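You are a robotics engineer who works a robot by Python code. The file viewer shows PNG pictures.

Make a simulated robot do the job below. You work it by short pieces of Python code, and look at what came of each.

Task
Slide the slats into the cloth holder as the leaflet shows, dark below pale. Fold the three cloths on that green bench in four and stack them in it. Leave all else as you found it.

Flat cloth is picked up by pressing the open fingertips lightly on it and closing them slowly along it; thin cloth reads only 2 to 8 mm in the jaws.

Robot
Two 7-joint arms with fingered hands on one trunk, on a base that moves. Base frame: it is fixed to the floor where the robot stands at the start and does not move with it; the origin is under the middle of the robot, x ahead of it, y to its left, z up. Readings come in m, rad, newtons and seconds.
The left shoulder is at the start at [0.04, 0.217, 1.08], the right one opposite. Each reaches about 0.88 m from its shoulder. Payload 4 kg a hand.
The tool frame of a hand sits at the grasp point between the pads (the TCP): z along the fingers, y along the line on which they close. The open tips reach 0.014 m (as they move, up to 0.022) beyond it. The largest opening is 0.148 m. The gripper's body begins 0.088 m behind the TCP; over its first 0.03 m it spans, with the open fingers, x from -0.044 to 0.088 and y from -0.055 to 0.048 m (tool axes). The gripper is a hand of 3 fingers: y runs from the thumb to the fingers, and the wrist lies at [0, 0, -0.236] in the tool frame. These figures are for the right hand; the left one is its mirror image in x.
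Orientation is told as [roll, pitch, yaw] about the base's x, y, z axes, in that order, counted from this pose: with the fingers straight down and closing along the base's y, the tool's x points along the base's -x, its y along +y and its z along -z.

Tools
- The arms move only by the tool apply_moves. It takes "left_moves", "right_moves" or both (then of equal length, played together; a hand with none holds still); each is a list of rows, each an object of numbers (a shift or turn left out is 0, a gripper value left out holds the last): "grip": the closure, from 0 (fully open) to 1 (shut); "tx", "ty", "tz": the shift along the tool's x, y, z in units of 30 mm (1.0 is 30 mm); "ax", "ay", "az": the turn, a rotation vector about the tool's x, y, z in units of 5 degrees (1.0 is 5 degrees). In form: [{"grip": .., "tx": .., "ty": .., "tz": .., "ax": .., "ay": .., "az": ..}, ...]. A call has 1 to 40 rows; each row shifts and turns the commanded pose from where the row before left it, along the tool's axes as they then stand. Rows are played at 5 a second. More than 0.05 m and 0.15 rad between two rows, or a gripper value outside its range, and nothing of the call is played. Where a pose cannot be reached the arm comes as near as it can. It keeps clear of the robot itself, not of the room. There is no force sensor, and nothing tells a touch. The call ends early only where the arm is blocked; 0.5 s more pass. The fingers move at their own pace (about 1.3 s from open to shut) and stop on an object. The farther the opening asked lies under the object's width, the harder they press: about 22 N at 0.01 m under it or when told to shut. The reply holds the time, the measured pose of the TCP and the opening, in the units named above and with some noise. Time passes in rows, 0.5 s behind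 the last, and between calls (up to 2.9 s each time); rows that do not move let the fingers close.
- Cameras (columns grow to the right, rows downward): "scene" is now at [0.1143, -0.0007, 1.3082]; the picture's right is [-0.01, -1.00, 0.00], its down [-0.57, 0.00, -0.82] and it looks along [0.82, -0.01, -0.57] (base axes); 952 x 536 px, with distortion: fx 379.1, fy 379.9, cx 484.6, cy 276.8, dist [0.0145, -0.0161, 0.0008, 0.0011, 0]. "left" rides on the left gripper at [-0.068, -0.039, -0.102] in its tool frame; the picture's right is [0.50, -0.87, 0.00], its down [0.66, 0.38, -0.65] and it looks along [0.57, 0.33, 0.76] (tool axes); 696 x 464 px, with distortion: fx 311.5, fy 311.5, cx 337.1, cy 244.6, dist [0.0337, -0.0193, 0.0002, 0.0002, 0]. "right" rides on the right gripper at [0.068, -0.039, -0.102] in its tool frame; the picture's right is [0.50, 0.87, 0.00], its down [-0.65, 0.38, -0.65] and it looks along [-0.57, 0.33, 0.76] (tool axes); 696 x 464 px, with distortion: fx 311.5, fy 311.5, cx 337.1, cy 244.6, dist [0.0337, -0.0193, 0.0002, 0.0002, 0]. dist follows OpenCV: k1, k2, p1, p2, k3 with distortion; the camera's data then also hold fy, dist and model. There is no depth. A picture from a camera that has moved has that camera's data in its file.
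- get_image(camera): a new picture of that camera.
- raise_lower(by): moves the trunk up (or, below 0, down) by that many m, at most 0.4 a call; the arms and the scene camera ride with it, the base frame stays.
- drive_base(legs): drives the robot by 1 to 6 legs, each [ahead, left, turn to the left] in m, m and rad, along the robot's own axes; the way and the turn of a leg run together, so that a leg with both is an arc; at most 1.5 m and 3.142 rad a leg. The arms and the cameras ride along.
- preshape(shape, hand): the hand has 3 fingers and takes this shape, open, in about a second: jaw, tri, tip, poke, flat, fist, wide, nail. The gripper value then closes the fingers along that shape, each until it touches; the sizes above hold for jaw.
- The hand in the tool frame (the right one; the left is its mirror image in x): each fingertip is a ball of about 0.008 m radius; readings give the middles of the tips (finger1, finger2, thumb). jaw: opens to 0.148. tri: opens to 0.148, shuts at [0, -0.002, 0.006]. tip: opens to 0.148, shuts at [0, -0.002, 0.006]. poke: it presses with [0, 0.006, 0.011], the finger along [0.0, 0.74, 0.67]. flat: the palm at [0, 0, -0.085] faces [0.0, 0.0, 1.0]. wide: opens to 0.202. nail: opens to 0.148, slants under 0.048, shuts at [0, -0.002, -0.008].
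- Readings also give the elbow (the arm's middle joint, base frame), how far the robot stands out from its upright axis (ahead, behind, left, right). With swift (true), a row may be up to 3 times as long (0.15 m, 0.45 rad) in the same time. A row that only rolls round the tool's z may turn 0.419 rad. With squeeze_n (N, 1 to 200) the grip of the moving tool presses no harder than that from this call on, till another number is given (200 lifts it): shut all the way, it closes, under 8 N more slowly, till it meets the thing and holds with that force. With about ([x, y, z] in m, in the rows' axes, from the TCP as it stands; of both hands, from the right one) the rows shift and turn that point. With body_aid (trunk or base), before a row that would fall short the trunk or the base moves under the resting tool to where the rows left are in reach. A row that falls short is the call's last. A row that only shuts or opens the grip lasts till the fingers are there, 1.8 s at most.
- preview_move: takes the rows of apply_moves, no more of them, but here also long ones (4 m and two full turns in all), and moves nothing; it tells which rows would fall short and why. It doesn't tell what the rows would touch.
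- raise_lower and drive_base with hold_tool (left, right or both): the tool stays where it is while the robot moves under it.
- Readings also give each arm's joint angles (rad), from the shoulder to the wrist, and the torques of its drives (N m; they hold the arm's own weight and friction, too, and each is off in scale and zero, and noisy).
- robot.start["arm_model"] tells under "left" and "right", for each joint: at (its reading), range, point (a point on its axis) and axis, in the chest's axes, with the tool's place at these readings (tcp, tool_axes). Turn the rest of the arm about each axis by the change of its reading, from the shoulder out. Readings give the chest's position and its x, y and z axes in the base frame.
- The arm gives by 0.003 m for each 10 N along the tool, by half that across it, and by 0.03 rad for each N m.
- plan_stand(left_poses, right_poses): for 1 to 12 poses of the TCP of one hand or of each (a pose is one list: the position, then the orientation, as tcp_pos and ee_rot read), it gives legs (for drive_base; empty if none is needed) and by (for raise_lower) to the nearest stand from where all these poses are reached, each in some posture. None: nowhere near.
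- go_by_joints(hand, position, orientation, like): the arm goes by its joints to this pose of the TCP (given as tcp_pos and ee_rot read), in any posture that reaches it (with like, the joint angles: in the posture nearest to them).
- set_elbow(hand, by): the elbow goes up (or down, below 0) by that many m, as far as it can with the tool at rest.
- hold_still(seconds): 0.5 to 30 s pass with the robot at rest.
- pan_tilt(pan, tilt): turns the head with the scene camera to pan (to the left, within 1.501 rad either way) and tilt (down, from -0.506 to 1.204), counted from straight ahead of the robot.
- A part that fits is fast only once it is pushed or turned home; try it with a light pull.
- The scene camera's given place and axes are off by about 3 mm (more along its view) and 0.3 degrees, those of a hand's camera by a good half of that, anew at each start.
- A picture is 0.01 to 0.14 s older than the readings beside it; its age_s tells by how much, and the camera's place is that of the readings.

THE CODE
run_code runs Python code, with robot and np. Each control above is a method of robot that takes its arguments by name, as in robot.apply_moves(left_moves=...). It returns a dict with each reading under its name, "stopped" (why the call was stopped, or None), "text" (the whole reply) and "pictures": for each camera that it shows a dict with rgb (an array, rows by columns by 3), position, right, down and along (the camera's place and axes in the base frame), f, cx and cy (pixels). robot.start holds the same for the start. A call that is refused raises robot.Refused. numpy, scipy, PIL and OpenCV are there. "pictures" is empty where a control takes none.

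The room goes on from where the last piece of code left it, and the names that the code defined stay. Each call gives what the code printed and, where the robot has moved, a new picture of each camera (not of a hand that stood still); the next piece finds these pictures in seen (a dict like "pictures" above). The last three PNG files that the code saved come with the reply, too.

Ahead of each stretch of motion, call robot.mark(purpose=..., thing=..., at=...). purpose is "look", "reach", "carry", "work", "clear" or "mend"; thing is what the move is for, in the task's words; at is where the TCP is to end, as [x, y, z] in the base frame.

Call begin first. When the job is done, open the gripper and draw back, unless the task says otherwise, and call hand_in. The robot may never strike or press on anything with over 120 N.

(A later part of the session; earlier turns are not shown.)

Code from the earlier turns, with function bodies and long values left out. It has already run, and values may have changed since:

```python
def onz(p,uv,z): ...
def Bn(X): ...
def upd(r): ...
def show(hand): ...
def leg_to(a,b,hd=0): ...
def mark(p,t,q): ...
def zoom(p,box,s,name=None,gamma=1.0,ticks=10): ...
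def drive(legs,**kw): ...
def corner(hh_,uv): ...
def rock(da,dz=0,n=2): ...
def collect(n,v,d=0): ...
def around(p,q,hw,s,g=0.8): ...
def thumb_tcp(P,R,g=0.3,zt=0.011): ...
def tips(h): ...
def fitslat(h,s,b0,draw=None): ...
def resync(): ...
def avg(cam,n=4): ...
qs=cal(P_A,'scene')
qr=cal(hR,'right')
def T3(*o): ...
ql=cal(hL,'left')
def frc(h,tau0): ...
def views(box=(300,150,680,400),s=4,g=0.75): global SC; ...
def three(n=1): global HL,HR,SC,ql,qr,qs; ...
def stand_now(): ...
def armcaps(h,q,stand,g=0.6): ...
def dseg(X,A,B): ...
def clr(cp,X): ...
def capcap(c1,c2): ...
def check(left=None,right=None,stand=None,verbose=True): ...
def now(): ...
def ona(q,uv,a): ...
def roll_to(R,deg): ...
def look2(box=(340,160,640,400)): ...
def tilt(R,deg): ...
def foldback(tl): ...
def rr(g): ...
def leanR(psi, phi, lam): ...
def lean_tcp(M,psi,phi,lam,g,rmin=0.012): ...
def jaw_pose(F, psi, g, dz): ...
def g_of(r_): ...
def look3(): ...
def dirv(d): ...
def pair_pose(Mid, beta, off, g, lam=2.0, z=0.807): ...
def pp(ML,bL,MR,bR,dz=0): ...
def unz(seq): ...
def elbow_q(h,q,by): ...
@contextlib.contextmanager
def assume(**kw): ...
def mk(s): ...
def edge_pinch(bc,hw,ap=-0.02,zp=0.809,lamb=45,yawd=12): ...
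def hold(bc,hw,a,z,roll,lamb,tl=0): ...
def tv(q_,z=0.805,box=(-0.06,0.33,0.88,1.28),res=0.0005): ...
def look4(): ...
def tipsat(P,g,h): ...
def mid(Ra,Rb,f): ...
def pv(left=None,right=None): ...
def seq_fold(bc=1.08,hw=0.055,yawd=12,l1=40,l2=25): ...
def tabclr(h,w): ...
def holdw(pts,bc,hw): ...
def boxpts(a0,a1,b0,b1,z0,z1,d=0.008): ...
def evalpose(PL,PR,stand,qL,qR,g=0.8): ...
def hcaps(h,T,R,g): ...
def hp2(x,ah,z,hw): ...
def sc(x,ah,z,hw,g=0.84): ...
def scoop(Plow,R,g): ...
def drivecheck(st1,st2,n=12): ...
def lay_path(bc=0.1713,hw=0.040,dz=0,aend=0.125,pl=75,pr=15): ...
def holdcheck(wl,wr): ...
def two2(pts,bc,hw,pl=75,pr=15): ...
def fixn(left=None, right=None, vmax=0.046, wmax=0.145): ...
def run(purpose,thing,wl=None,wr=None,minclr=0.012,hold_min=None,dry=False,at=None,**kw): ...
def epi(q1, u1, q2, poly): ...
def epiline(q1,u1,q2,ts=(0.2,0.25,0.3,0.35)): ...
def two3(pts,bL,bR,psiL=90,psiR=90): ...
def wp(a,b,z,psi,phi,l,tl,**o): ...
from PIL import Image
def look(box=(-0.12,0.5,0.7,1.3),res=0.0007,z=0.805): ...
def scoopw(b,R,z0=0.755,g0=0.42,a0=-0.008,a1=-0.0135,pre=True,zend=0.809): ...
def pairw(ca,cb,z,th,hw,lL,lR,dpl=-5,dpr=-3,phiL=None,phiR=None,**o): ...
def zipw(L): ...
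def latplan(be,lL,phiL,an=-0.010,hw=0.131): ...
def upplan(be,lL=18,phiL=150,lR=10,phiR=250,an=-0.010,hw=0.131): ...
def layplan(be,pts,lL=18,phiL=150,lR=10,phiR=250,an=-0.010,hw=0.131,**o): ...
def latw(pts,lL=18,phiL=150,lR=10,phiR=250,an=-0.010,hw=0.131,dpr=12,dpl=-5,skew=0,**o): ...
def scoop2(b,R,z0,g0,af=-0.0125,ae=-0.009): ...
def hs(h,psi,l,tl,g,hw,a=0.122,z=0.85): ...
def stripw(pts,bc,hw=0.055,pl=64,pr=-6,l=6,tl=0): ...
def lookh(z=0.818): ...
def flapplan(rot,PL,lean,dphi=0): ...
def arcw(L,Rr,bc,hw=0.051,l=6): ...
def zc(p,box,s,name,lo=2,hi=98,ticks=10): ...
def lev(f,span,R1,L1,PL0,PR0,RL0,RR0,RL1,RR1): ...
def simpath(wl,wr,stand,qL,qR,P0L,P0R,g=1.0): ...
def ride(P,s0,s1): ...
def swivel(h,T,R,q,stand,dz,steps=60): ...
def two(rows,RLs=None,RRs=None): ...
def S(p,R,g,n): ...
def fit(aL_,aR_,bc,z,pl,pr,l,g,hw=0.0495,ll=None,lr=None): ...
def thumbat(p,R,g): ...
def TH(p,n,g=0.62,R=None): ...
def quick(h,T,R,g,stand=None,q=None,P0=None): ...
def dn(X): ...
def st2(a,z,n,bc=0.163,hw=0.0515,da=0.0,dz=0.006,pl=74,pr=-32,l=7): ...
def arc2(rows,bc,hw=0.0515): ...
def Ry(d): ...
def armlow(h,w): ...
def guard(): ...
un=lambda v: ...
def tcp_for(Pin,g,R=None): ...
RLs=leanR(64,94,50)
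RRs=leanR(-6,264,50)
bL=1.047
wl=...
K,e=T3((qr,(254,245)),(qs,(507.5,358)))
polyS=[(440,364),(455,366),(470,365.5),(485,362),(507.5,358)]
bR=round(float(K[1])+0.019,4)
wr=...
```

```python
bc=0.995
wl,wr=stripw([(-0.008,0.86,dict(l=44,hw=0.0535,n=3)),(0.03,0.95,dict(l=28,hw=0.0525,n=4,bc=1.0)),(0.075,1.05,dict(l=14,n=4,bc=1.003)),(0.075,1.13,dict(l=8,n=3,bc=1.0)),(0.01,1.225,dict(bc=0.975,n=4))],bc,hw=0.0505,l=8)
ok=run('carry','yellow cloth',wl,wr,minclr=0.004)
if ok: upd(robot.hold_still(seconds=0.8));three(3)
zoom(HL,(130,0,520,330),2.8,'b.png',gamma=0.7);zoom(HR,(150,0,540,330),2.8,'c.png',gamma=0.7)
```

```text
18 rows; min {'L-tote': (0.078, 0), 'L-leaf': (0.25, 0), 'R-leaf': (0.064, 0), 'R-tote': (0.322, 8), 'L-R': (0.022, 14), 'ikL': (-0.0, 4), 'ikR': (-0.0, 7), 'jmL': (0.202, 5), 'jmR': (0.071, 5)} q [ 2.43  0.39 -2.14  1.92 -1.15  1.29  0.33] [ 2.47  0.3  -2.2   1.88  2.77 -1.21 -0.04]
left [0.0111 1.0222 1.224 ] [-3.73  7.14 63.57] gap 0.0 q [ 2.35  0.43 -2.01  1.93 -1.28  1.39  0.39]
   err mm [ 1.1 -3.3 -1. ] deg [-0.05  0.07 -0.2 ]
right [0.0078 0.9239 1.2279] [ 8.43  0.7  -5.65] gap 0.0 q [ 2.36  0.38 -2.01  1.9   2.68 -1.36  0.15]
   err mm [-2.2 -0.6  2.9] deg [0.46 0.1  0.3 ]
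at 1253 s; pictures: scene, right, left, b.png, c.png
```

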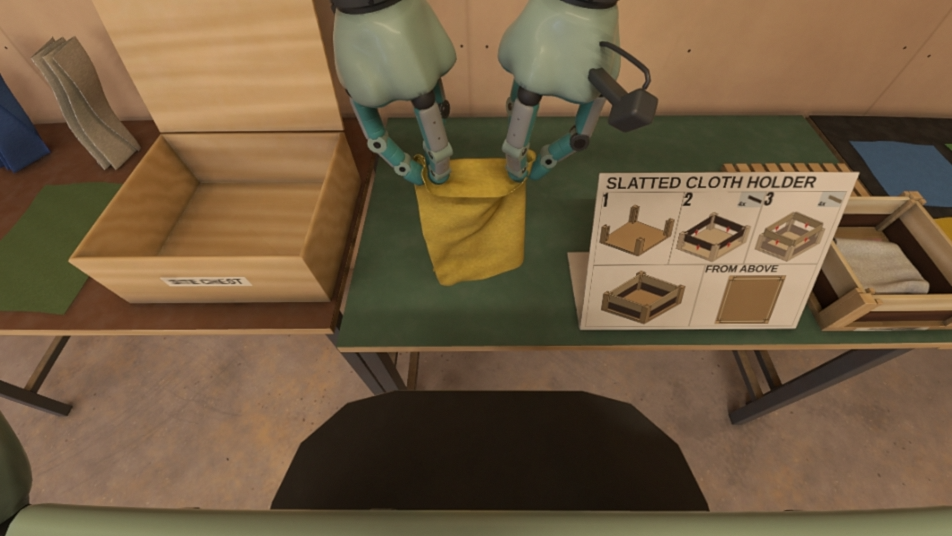

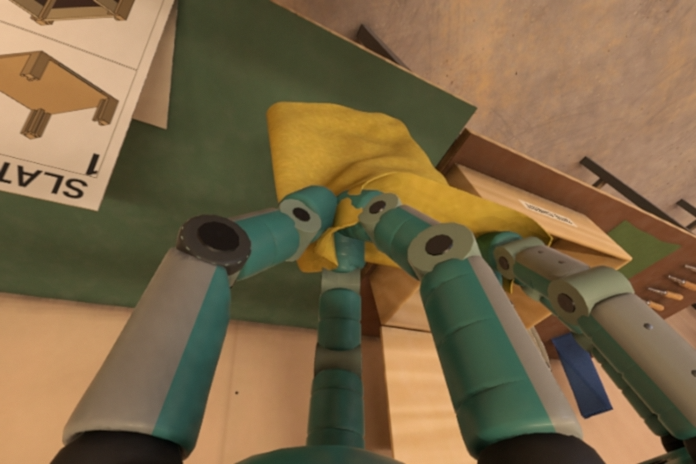

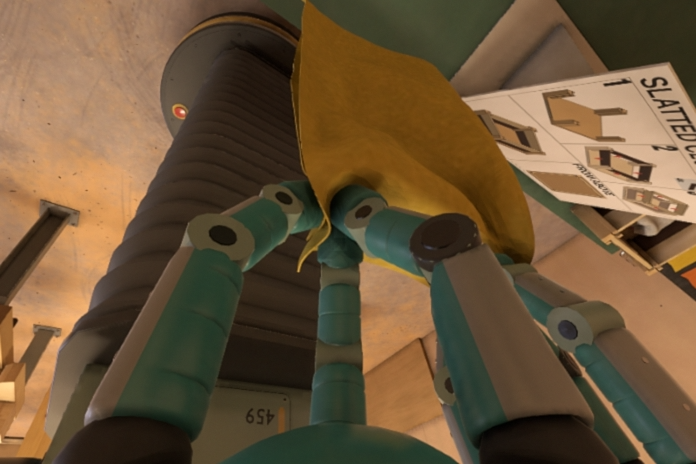

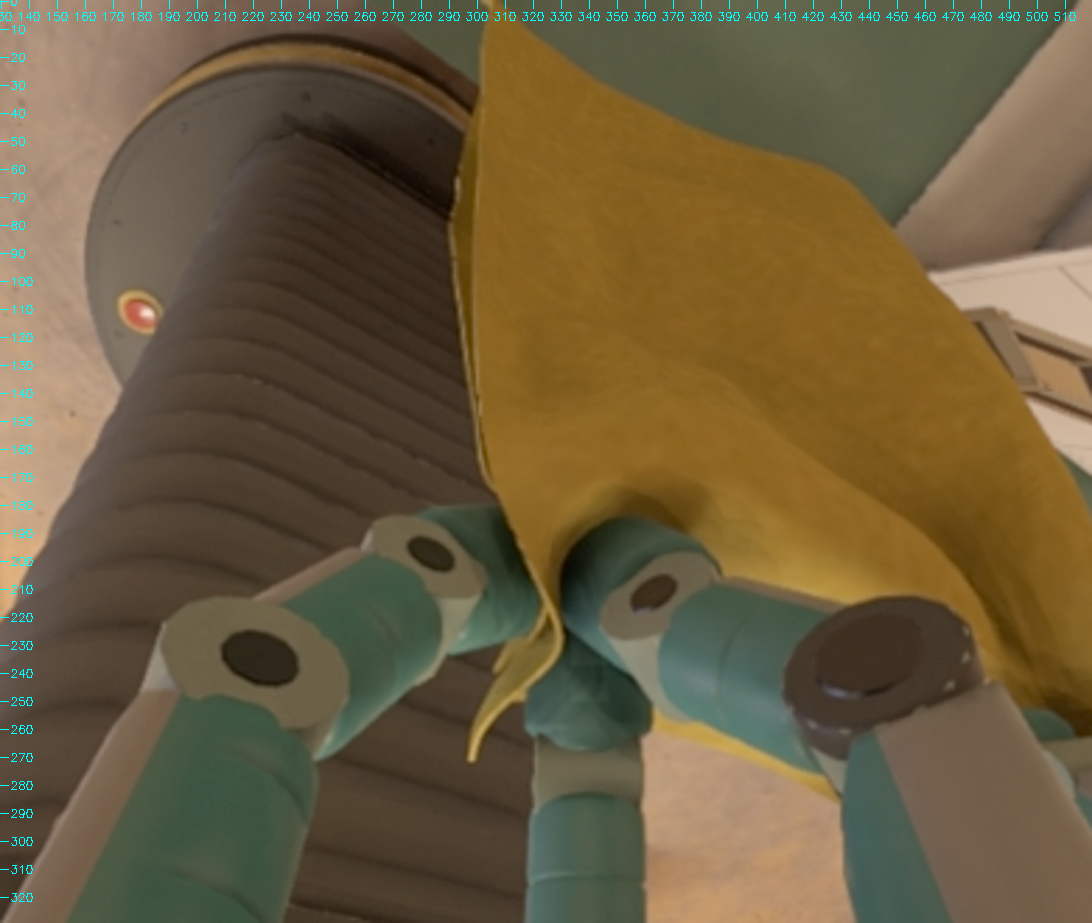

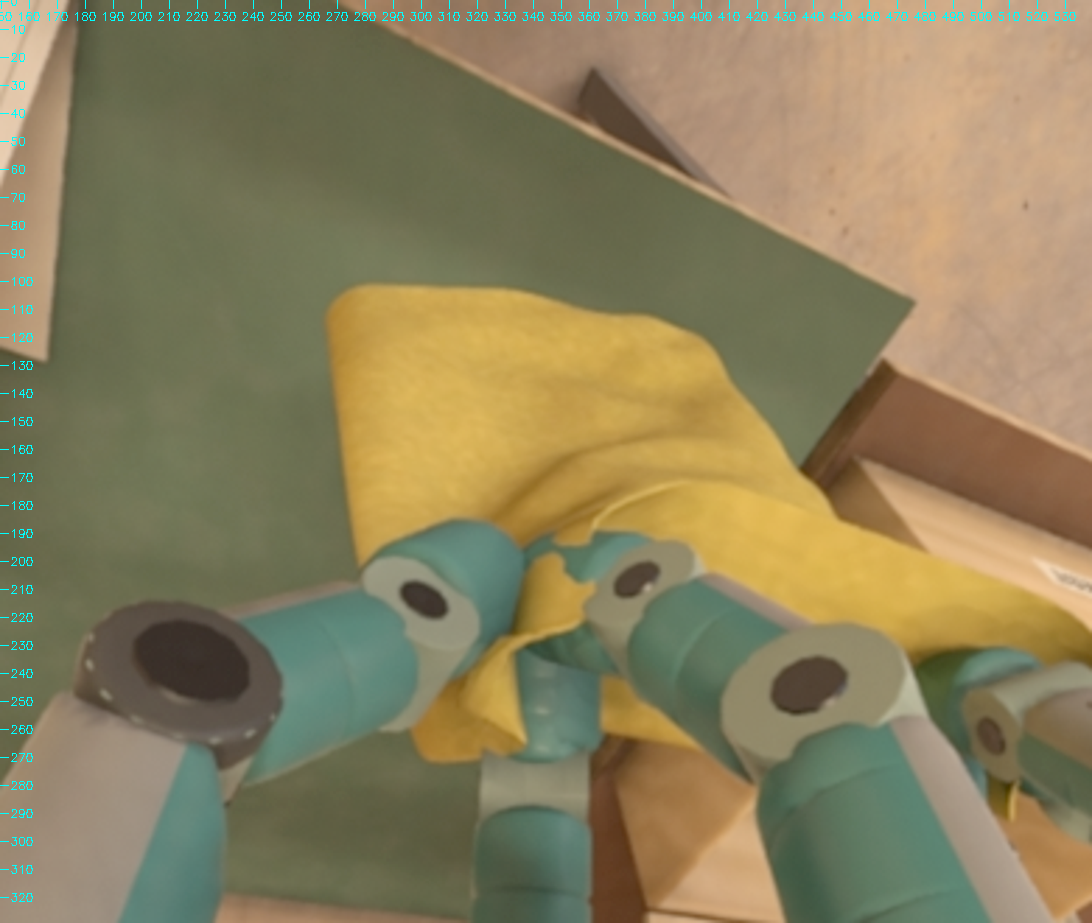

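```python
zc(SC,(400,135,550,300),6,'a.png')
print(T3((qs,(443,286)),(qr,(403,122))),T3((qs,(523,265)),(qr,(268,108))))
st=stand_now();print(st)
print(drivecheck(st,(st[0]-0.004,0.27,st[2],0)),drivecheck((st[0]-0.004,0.27,st[2],0),(st[0]+0.056,0.165,st[2],0)))
```

```text
(array([0.011 , 1.0342, 1.0034]), [array([-3. , -3.7]), array([-2.1, -6.7])]) (array([0.0655, 0.9056, 0.973 ]), [array([-0.9, -0.6]), array([-1.1, -1.5])])
(np.float64(-0.3929502023800868), np.float64(0.9649298172906201), np.float64(1.2816), np.float64(-0.18647612737059613))
[0.218 0.37  0.304] [0.213 0.83  0.302]
at 1253 s; pictures: a.png
```

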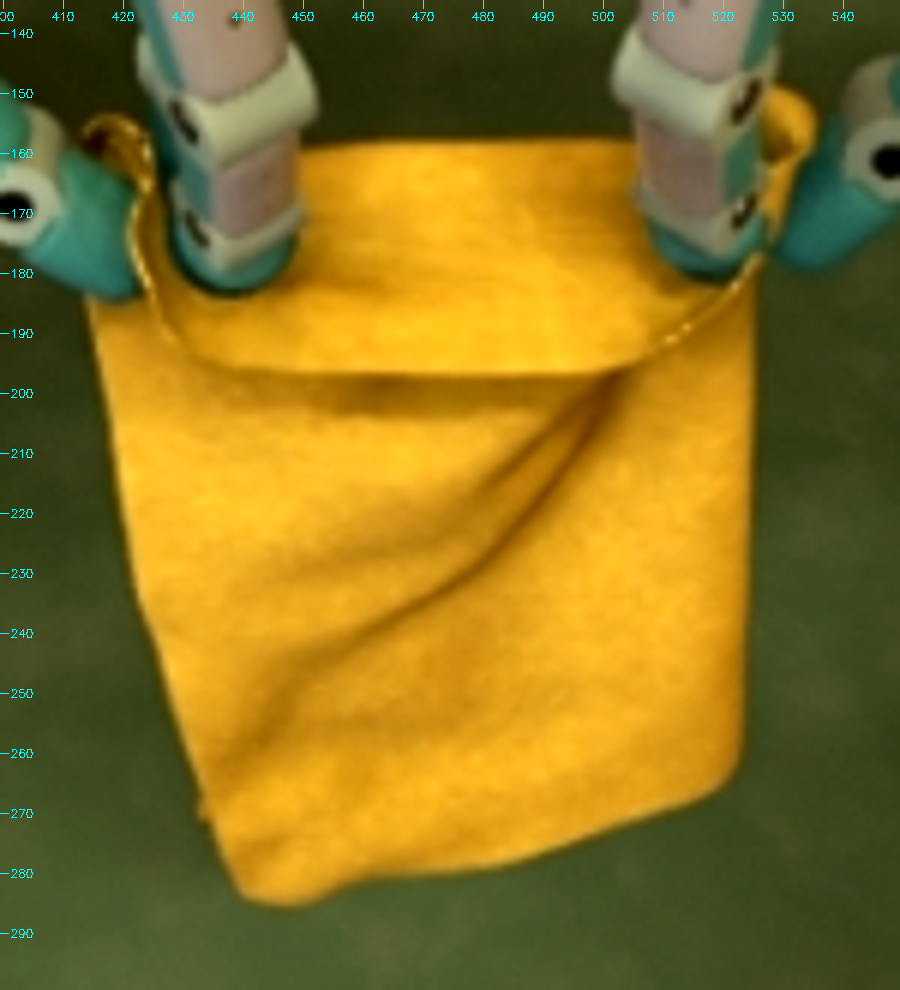

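```python
mark('carry','yellow cloth',(0.066,0.172,1.225))
drive([leg_to(-0.405,0.27,0),[0.06,-0.105,0]])
upd(robot.hold_still(seconds=0.5));three(3);show('left');show('right');print(stand_now())
Image.fromarray(SC['rgb']).save('a.png');lookh(0.84)
```

```text
base [-0.3357  0.1613  0.0127] 0.7
left [0.0678 0.2285 1.2254] [-3.72  6.99 64.44] gap 0.0 q [ 2.35  0.43 -2.01  1.93 -1.27  1.39  0.39]
right [0.0665 0.1306 1.2299] [ 8.54  0.8  -4.66] gap 0.0 q [ 2.36  0.38 -2.    1.9   2.68 -1.36  0.15]
(np.float64(-0.3333452120745891), np.float64(0.16576281651376007), np.float64(1.2815), np.float64(0.7302563448387155))
at 1261 s; pictures: scene, right, left, a.png, b.png
```

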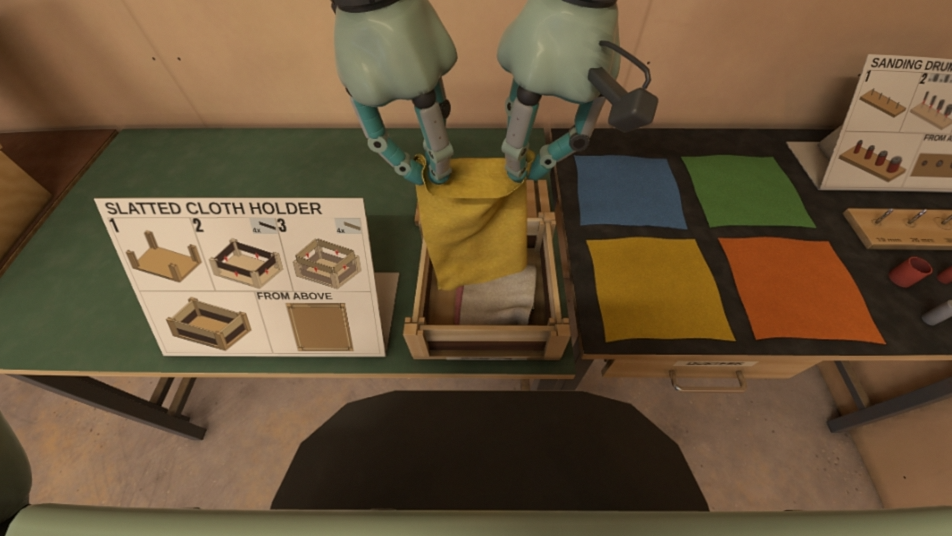

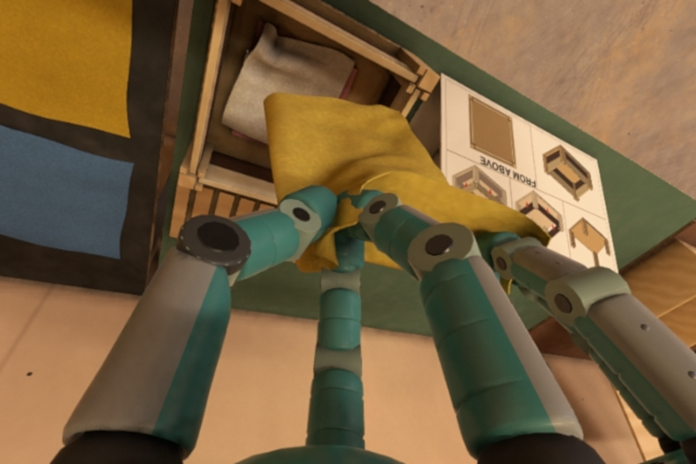

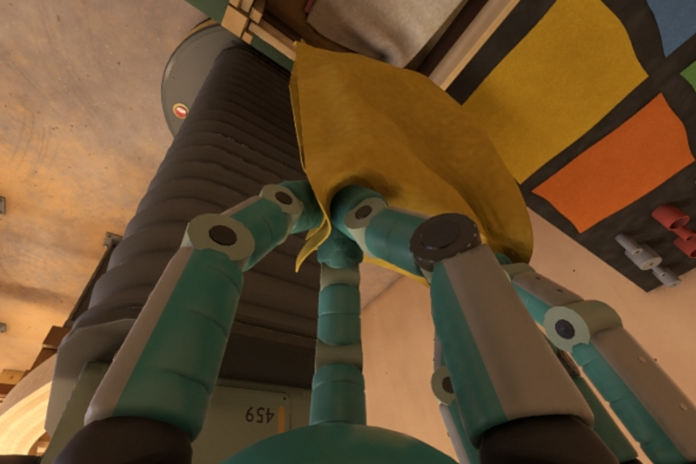

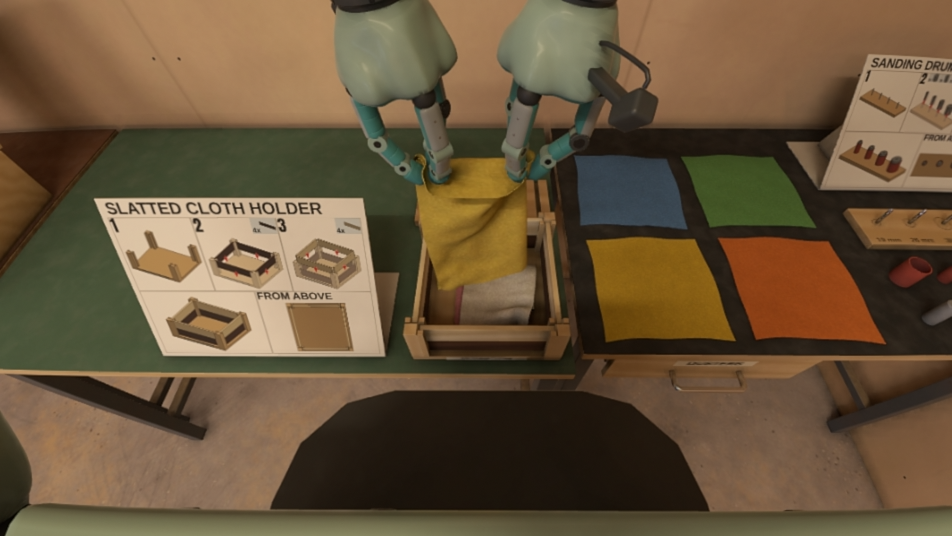

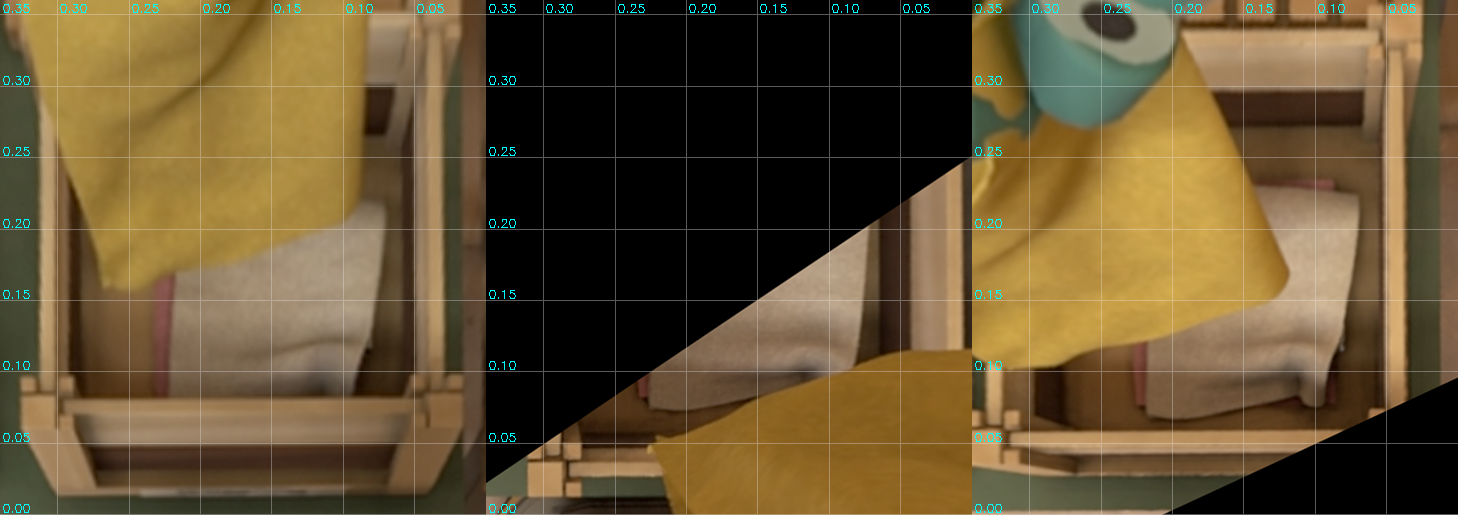

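```python
zc(SC,(410,220,545,310),7,'a.png');zc(HL,(275,25,480,150),5,'b.png');zc(HR,(250,75,450,200),5,'c.png')
```

```text
at 1261 s; pictures: a.png, b.png, c.png
```

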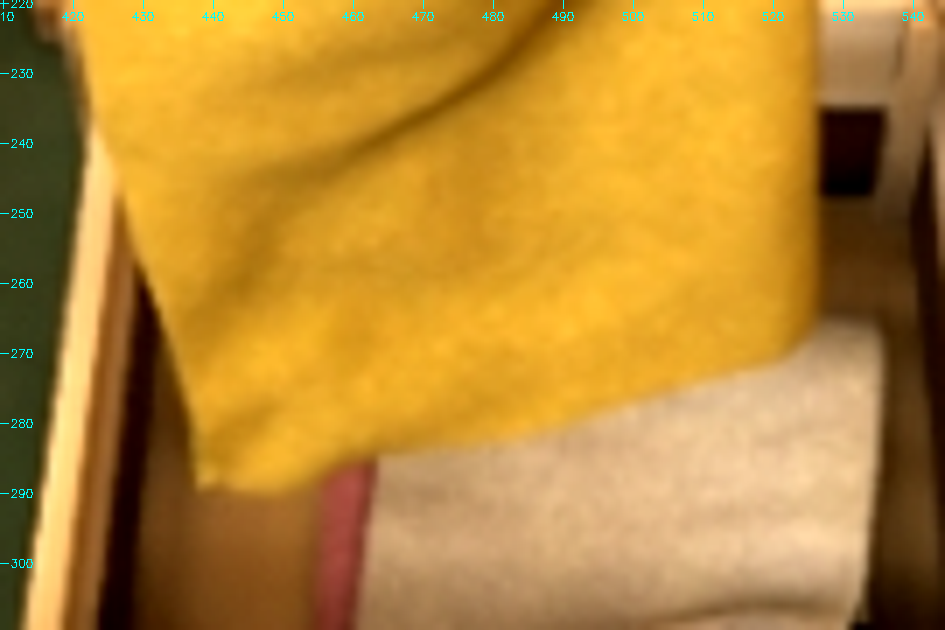

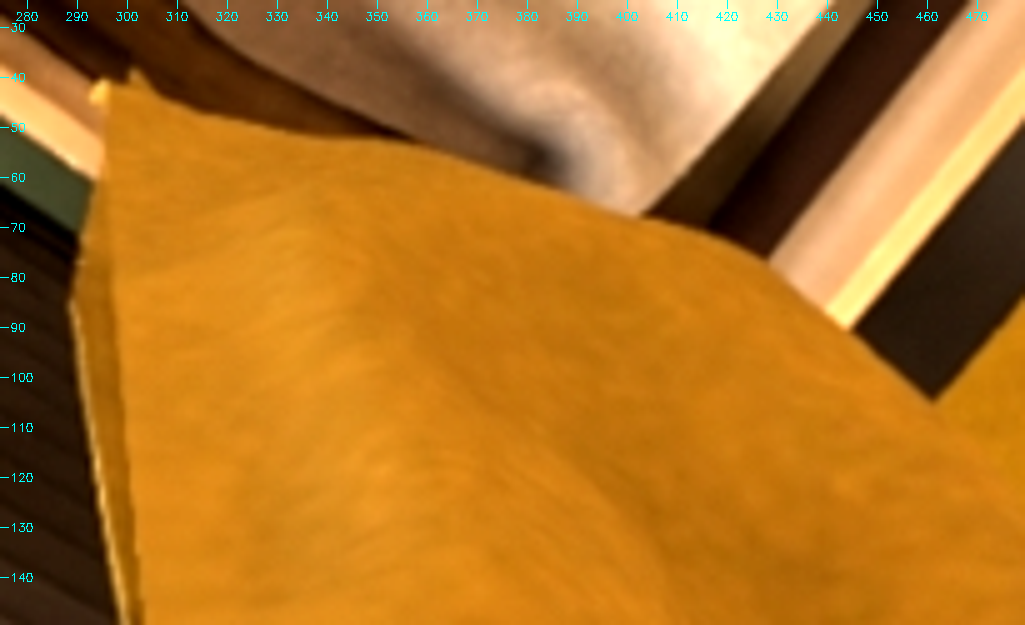

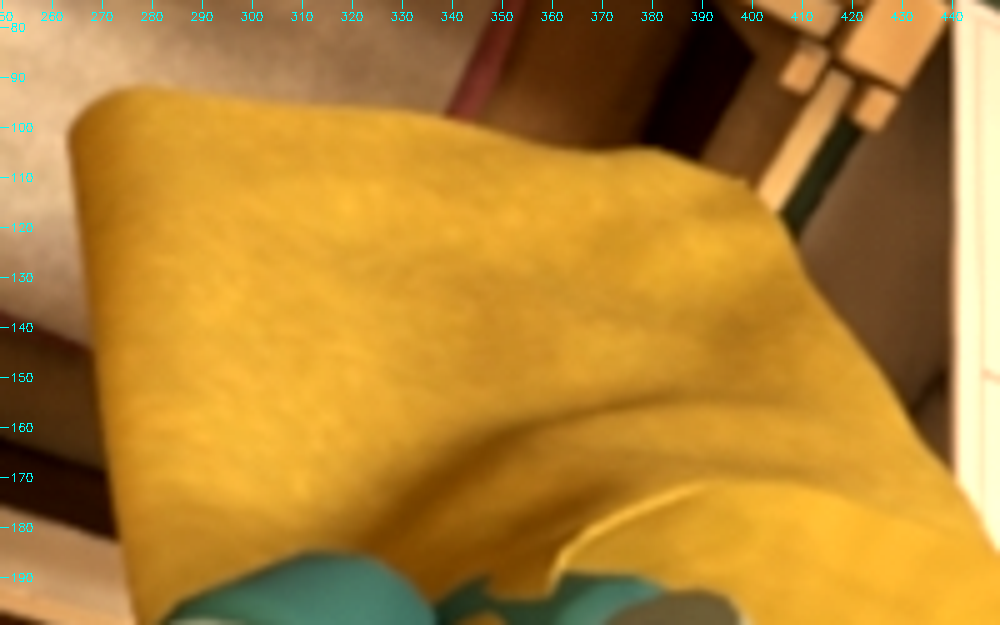

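```python
print('left low',T3((qs,(438,289.5)),(ql,(293,42)),(qr,(399,110.5))),T3((qs,(438,289.5)),(qr,(399,110.5))))
print('right low',T3((qs,(526,265)),(qr,(263.5,101))),T3((qs,(526,265)),(ql,(420,72))))
polyR=[(263.5,101),(275,92),(300,95),(335,97),(360,104),(380,104),(399,110.5)]
for u in [(520,271),(500,277.5),(480,283),(460,286),(448,290)]: print(u,epi(qs,u,qr,polyR))
# grey corners
print('grey far right',T3((qs,(535.5,266)),(qr,(221,122))))
print('grey near left',T3((qs,(459,323)),(qr,(355,62))))
for z in (0.868,0.875,0.885):
  for pl,pr in ((64,-6),(74,-25),(84,-42)):
    print(z,pl,pr,[fit(a_,a_,0.163,z,pl,pr,7,g) for a_,g in ((0.11,1.0),(0.11,0.72))])
```

```text
left low (array([0.0704, 0.2458, 0.9822]), [array([-0. , -0.4]), array([-1.1,  0.2]), array([-0.8, -0.3])]) (array([0.0698, 0.2461, 0.9828]), [array([-0.3, -0.3]), array([-0.2, -0.5])])
right low (array([0.118 , 0.1078, 0.9822]), [array([-0.3, -0.2]), array([-0.4, -0.5])]) (array([0.1212, 0.1121, 0.9705]), [array([-3.7,  2.3]), array([6.5, 1.7])])
(520, 271) (array([0.1039, 0.1177, 0.9848]), np.float64(0.2))
(500, 277.5) (array([0.0968, 0.1493, 0.9764]), np.float64(0.1))
(480, 283) (array([0.0866, 0.1811, 0.9755]), np.float64(0.2))
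(460, 286) (array([0.0784, 0.2122, 0.9791]), np.float64(0.1))
(448, 290) (array([0.0739, 0.2312, 0.9741]), np.float64(0.2))
grey far right (array([0.2301, 0.0683, 0.8225]), [array([-0.4, -0.2]), array([-0.5, -0.6])])
grey near left (array([0.0683, 0.2158, 0.866 ]), [array([2.3, 1.5]), array([2.1, 3.5])])
0.868 64 -6 [array([ 0.005, -0.009,  0.016]), array([ 0.003, -0.013,  0.016])]
0.868 74 -25 [array([ 0.009, -0.005,  0.006]), array([ 0.004, -0.009, -0.   ])]
0.868 84 -42 [array([ 0.012,  0.004, -0.003]), array([ 0.007, -0.   , -0.009])]
0.875 64 -6 [array([ 0.008, -0.007,  0.016]), array([ 0.004, -0.008,  0.016])]
0.875 74 -25 [array([ 0.01 , -0.003,  0.006]), array([ 0.006, -0.005, -0.   ])]
0.875 84 -42 [array([ 0.013,  0.005, -0.003]), array([ 0.009,  0.002, -0.009])]
0.885 64 -6 [array([0.012, 0.001, 0.016]), array([ 0.01 , -0.002,  0.016])]
0.885 74 -25 [array([0.014, 0.004, 0.006]), array([ 0.011,  0.002, -0.   ])]
0.885 84 -42 [array([ 0.016,  0.01 , -0.003]), array([ 0.013,  0.007, -0.009])]
at 1261 s; pictures: none, as the robot has not moved
```

```python
bc=0.168
wl,wr=stripw([(0.064,1.18,dict(sk=0.009,n=3,bc=0.174)),(0.058,1.112,dict(sk=0.016,n=4))],bc,hw=0.0485,l=8,pl=60,pr=-14)
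ok=run('carry','yellow cloth',wl,wr,minclr=0.004)
zc(SC,(400,200,570,350),6,'a.png');zoom(HL,(200,0,520,260),3.2,'b.png',gamma=0.7);zoom(HR,(170,0,490,260),3.2,'c.png',gamma=0.7)
```

```text
7 rows; min {'L-tote': (0.875, 6), 'L-leaf': (0.14, 6), 'R-leaf': (0.242, 6), 'R-tote': (1.143, 6), 'L-R': (0.019, 0), 'ikL': (-0.0, 0), 'ikR': (-0.0, 6), 'jmL': (0.462, 6), 'jmR': (0.232, 0)} q [ 2.14  0.37 -2.1   2.01 -1.45  1.13  0.54] [ 2.23  0.35 -2.18  2.14  2.26 -1.    0.42]
left [0.0732 0.2144 1.115 ] [-4.15  7.11 59.52] gap 0.0 q [ 2.15  0.38 -2.08  2.03 -1.46  1.15  0.55]
   err mm [-0.8 -2.1  3. ] deg [-0.23  0.26 -0.24]
right [0.0421 0.1201 1.1139] [  7.9    1.4  -13.98] gap 0.0 q [ 2.24  0.35 -2.17  2.15  2.26 -1.01  0.44]
   err mm [0.1 0.6 1.9] deg [ 0.01 -0.27 -0.1 ]
at 1263 s; pictures: scene, right, left, a.png, b.png, c.png
```

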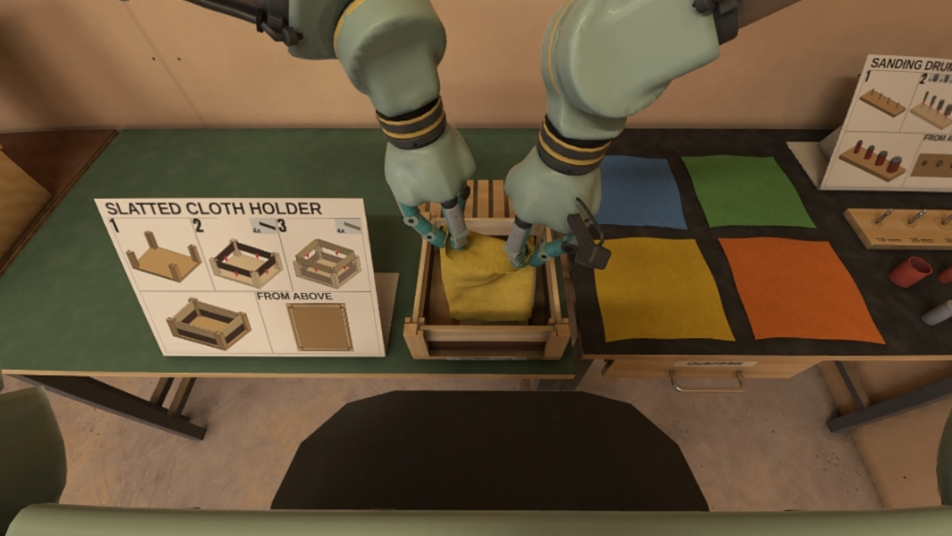

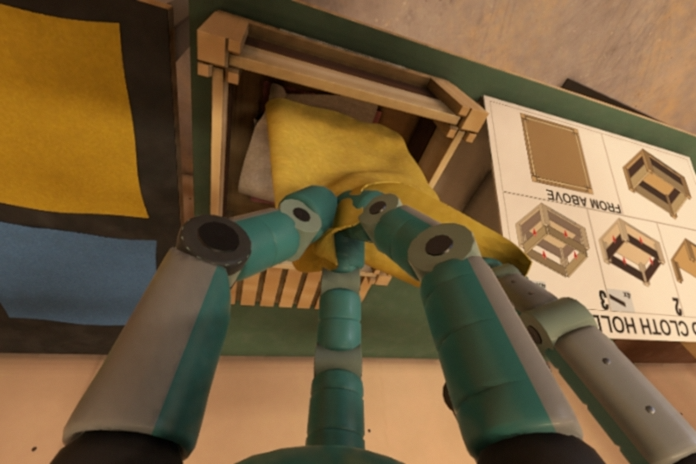

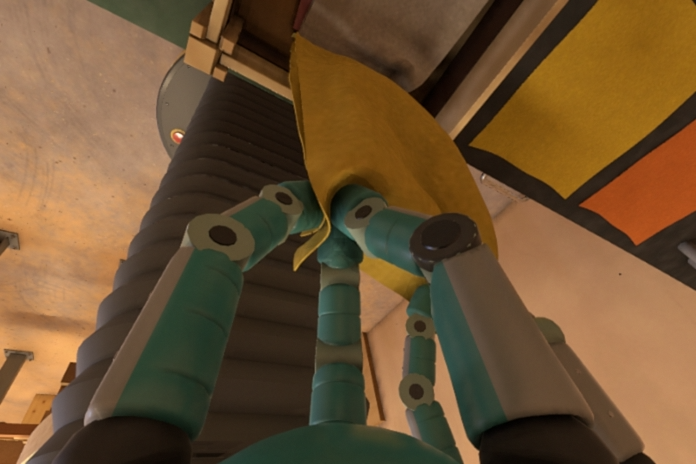

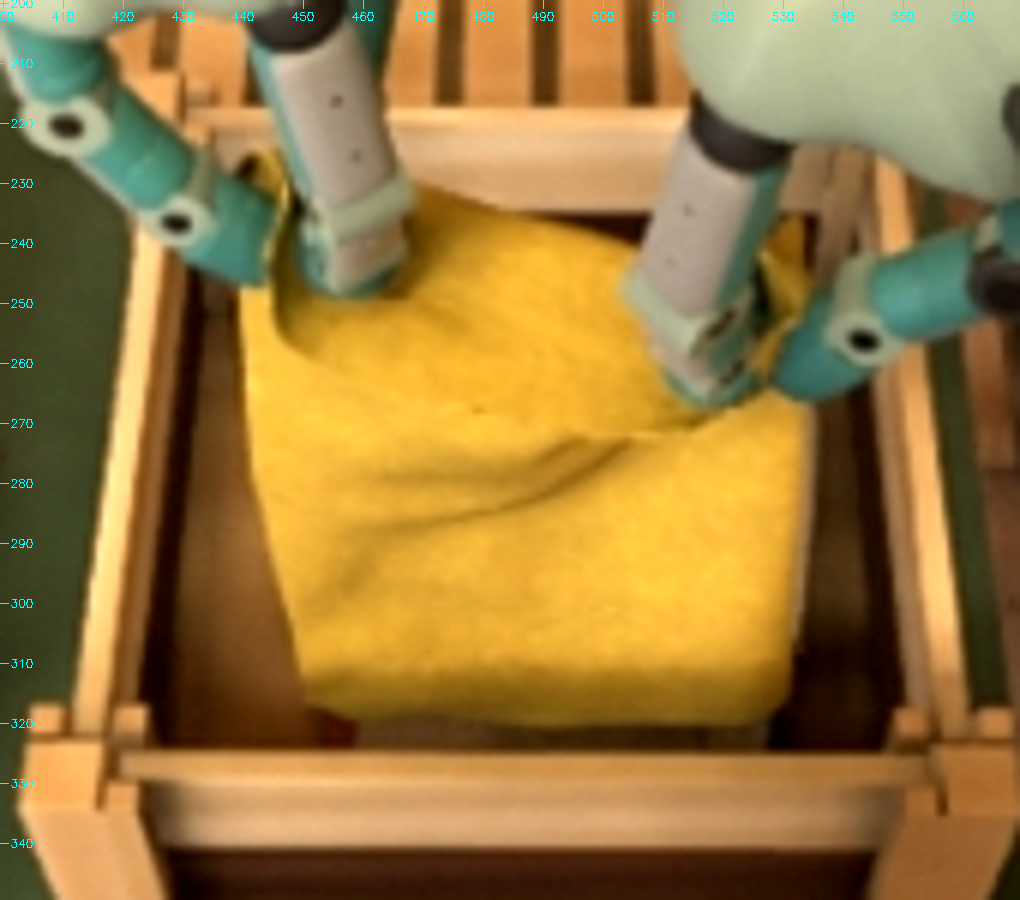

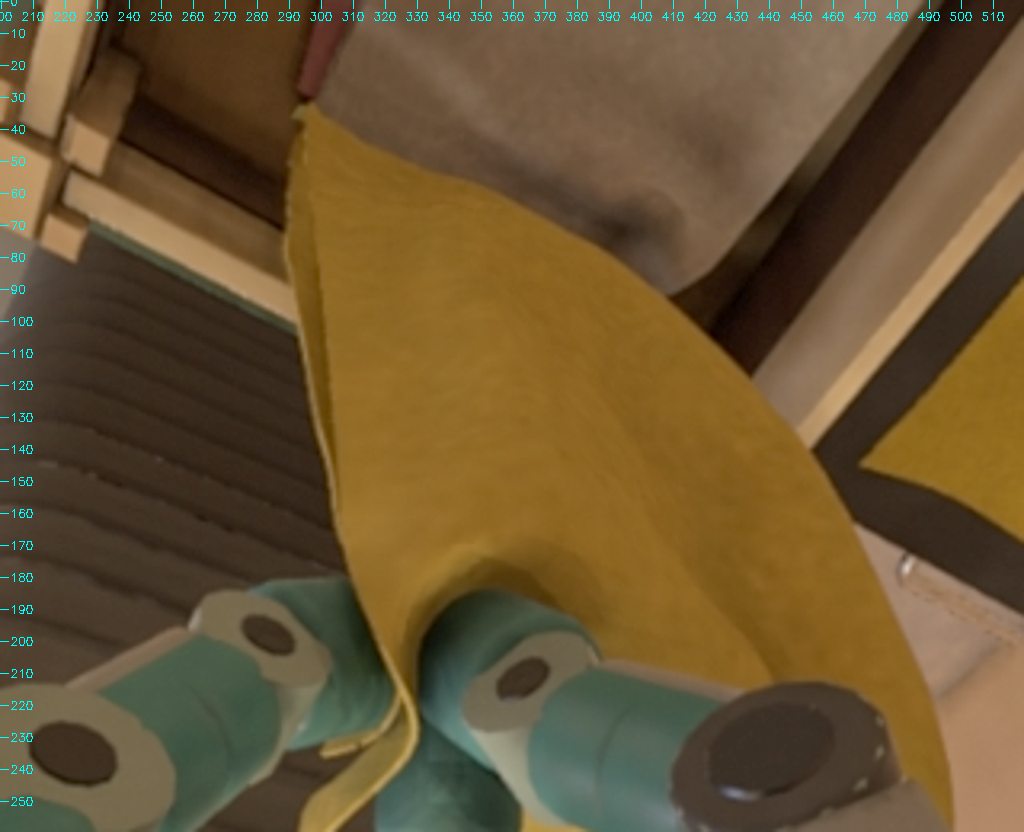

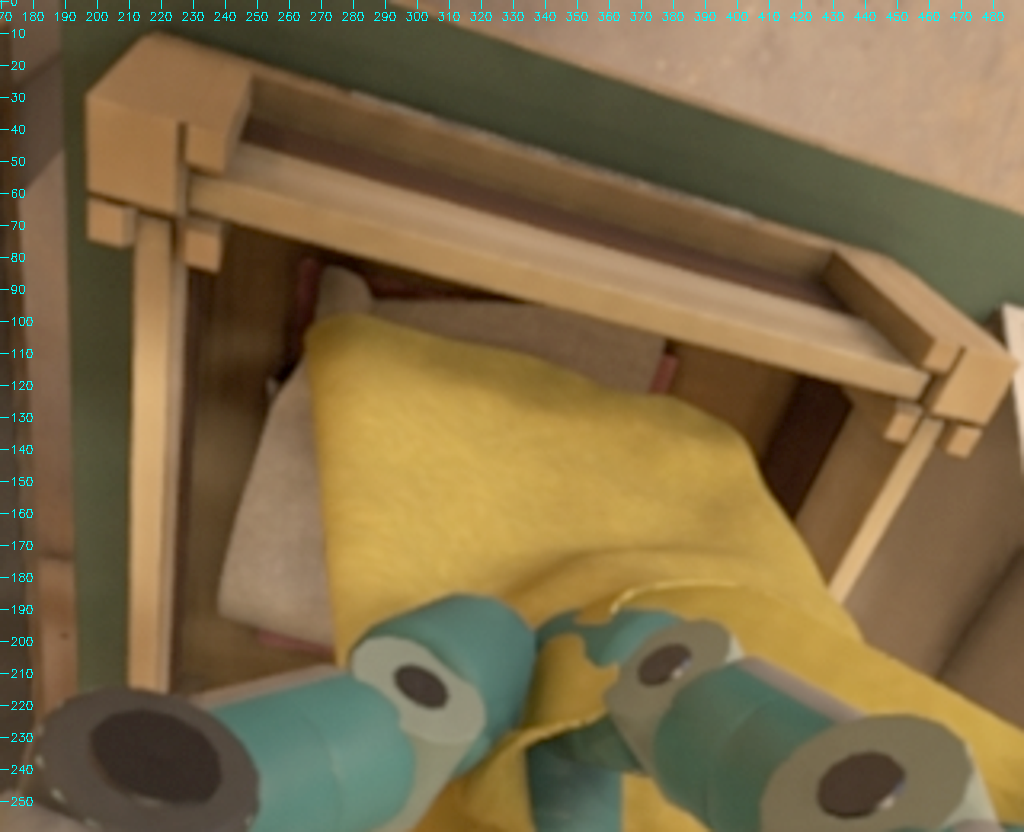

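```python
print('left low',T3((qs,(451,317)),(ql,(293,34)),(qr,(401,135))))
print('right low',T3((qs,(531,315)),(qr,(265,106))))
polyR=[(265,106),(275,98),(285,98),(310,106),(335,110),(358,121),(380,124),(401,135)]
for u in [(524,320),(505,320),(490,321),(475,319.5),(460,319)]: print(u,epi(qs,u,qr,polyR))
print('grey near-right tip',T3((qr,(274,83)),(ql,(415,90))))
print(Bn(onz(qr,(377,105),0.835)).round(3),Bn(onz(qr,(238,191),0.8225)).round(3))
```

```text
left low (array([0.0816, 0.236 , 0.8774]), [array([-1. , -2.1]), array([-4.9,  2.4]), array([-4.6, -1.4])])
right low (array([0.0902, 0.0896, 0.865 ]), [array([-0.3, -0.3]), array([-0.5, -0.7])])
(524, 320) (array([0.0802, 0.1021, 0.8632]), np.float64(0.0))
(505, 320) (array([0.0799, 0.1367, 0.863 ]), np.float64(0.2))
(490, 321) (array([0.0782, 0.164 , 0.8619]), np.float64(0.2))
(475, 319.5) (array([0.0859, 0.1918, 0.8522]), np.float64(0.1))
(460, 319) (array([0.0799, 0.2186, 0.8653]), np.float64(0.0))
grey near-right tip (array([0.0863, 0.0892, 0.8338]), [array([-8.4,  8.3]), array([-11. ,   3.9])])
[0.069 0.217 0.835] [0.231 0.069 0.822]
at 1263 s; pictures: none, as the robot has not moved
```

```python
wl,wr=stripw([(0.070,1.094,dict(sk=0.016,n=2)),(0.090,1.078,dict(sk=0.015,n=2)),(0.128,1.055,dict(sk=0.012,n=3,pl=62,pr=-12))],bc,hw=0.049,l=8,pl=60,pr=-14)
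ok=run('work','yellow cloth',wl,wr,minclr=0.004)
lookh(0.845);zoom(HL,(150,0,520,260),2.8,'a.png',gamma=0.7);zoom(HR,(170,0,490,260),3.2,'c.png',gamma=0.7)
```

```text
7 rows; min {'L-tote': (0.86, 6), 'L-leaf': (0.077, 6), 'R-leaf': (0.21, 6), 'R-tote': (1.133, 6), 'L-R': (0.022, 6), 'ikL': (-0.0, 1), 'ikR': (-0.0, 0), 'jmL': (0.414, 6), 'jmR': (0.363, 3)} q [ 1.98  0.32 -2.15  1.77 -1.49  1.12  0.42] [ 2.03  0.33 -2.2   1.89  2.21 -1.04  0.23]
left [0.1368 0.2164 1.0574] [-4.01  6.91 61.26] gap 0.0 q [ 2.    0.32 -2.16  1.8  -1.48  1.11  0.44]
   err mm [-3.2 -0.6  2.4] deg [ 0.02 -0.   -0.5 ]
right [0.1153 0.1194 1.0556] [  8.06   1.26 -12.25] gap 0.0 q [ 2.04  0.34 -2.19  1.9   2.2  -1.05  0.25]
   err mm [-0.7  0.4  0.6] deg [ 0.15 -0.16 -0.35]
at 1265 s; pictures: scene, right, left, b.png, a.png, c.png
```

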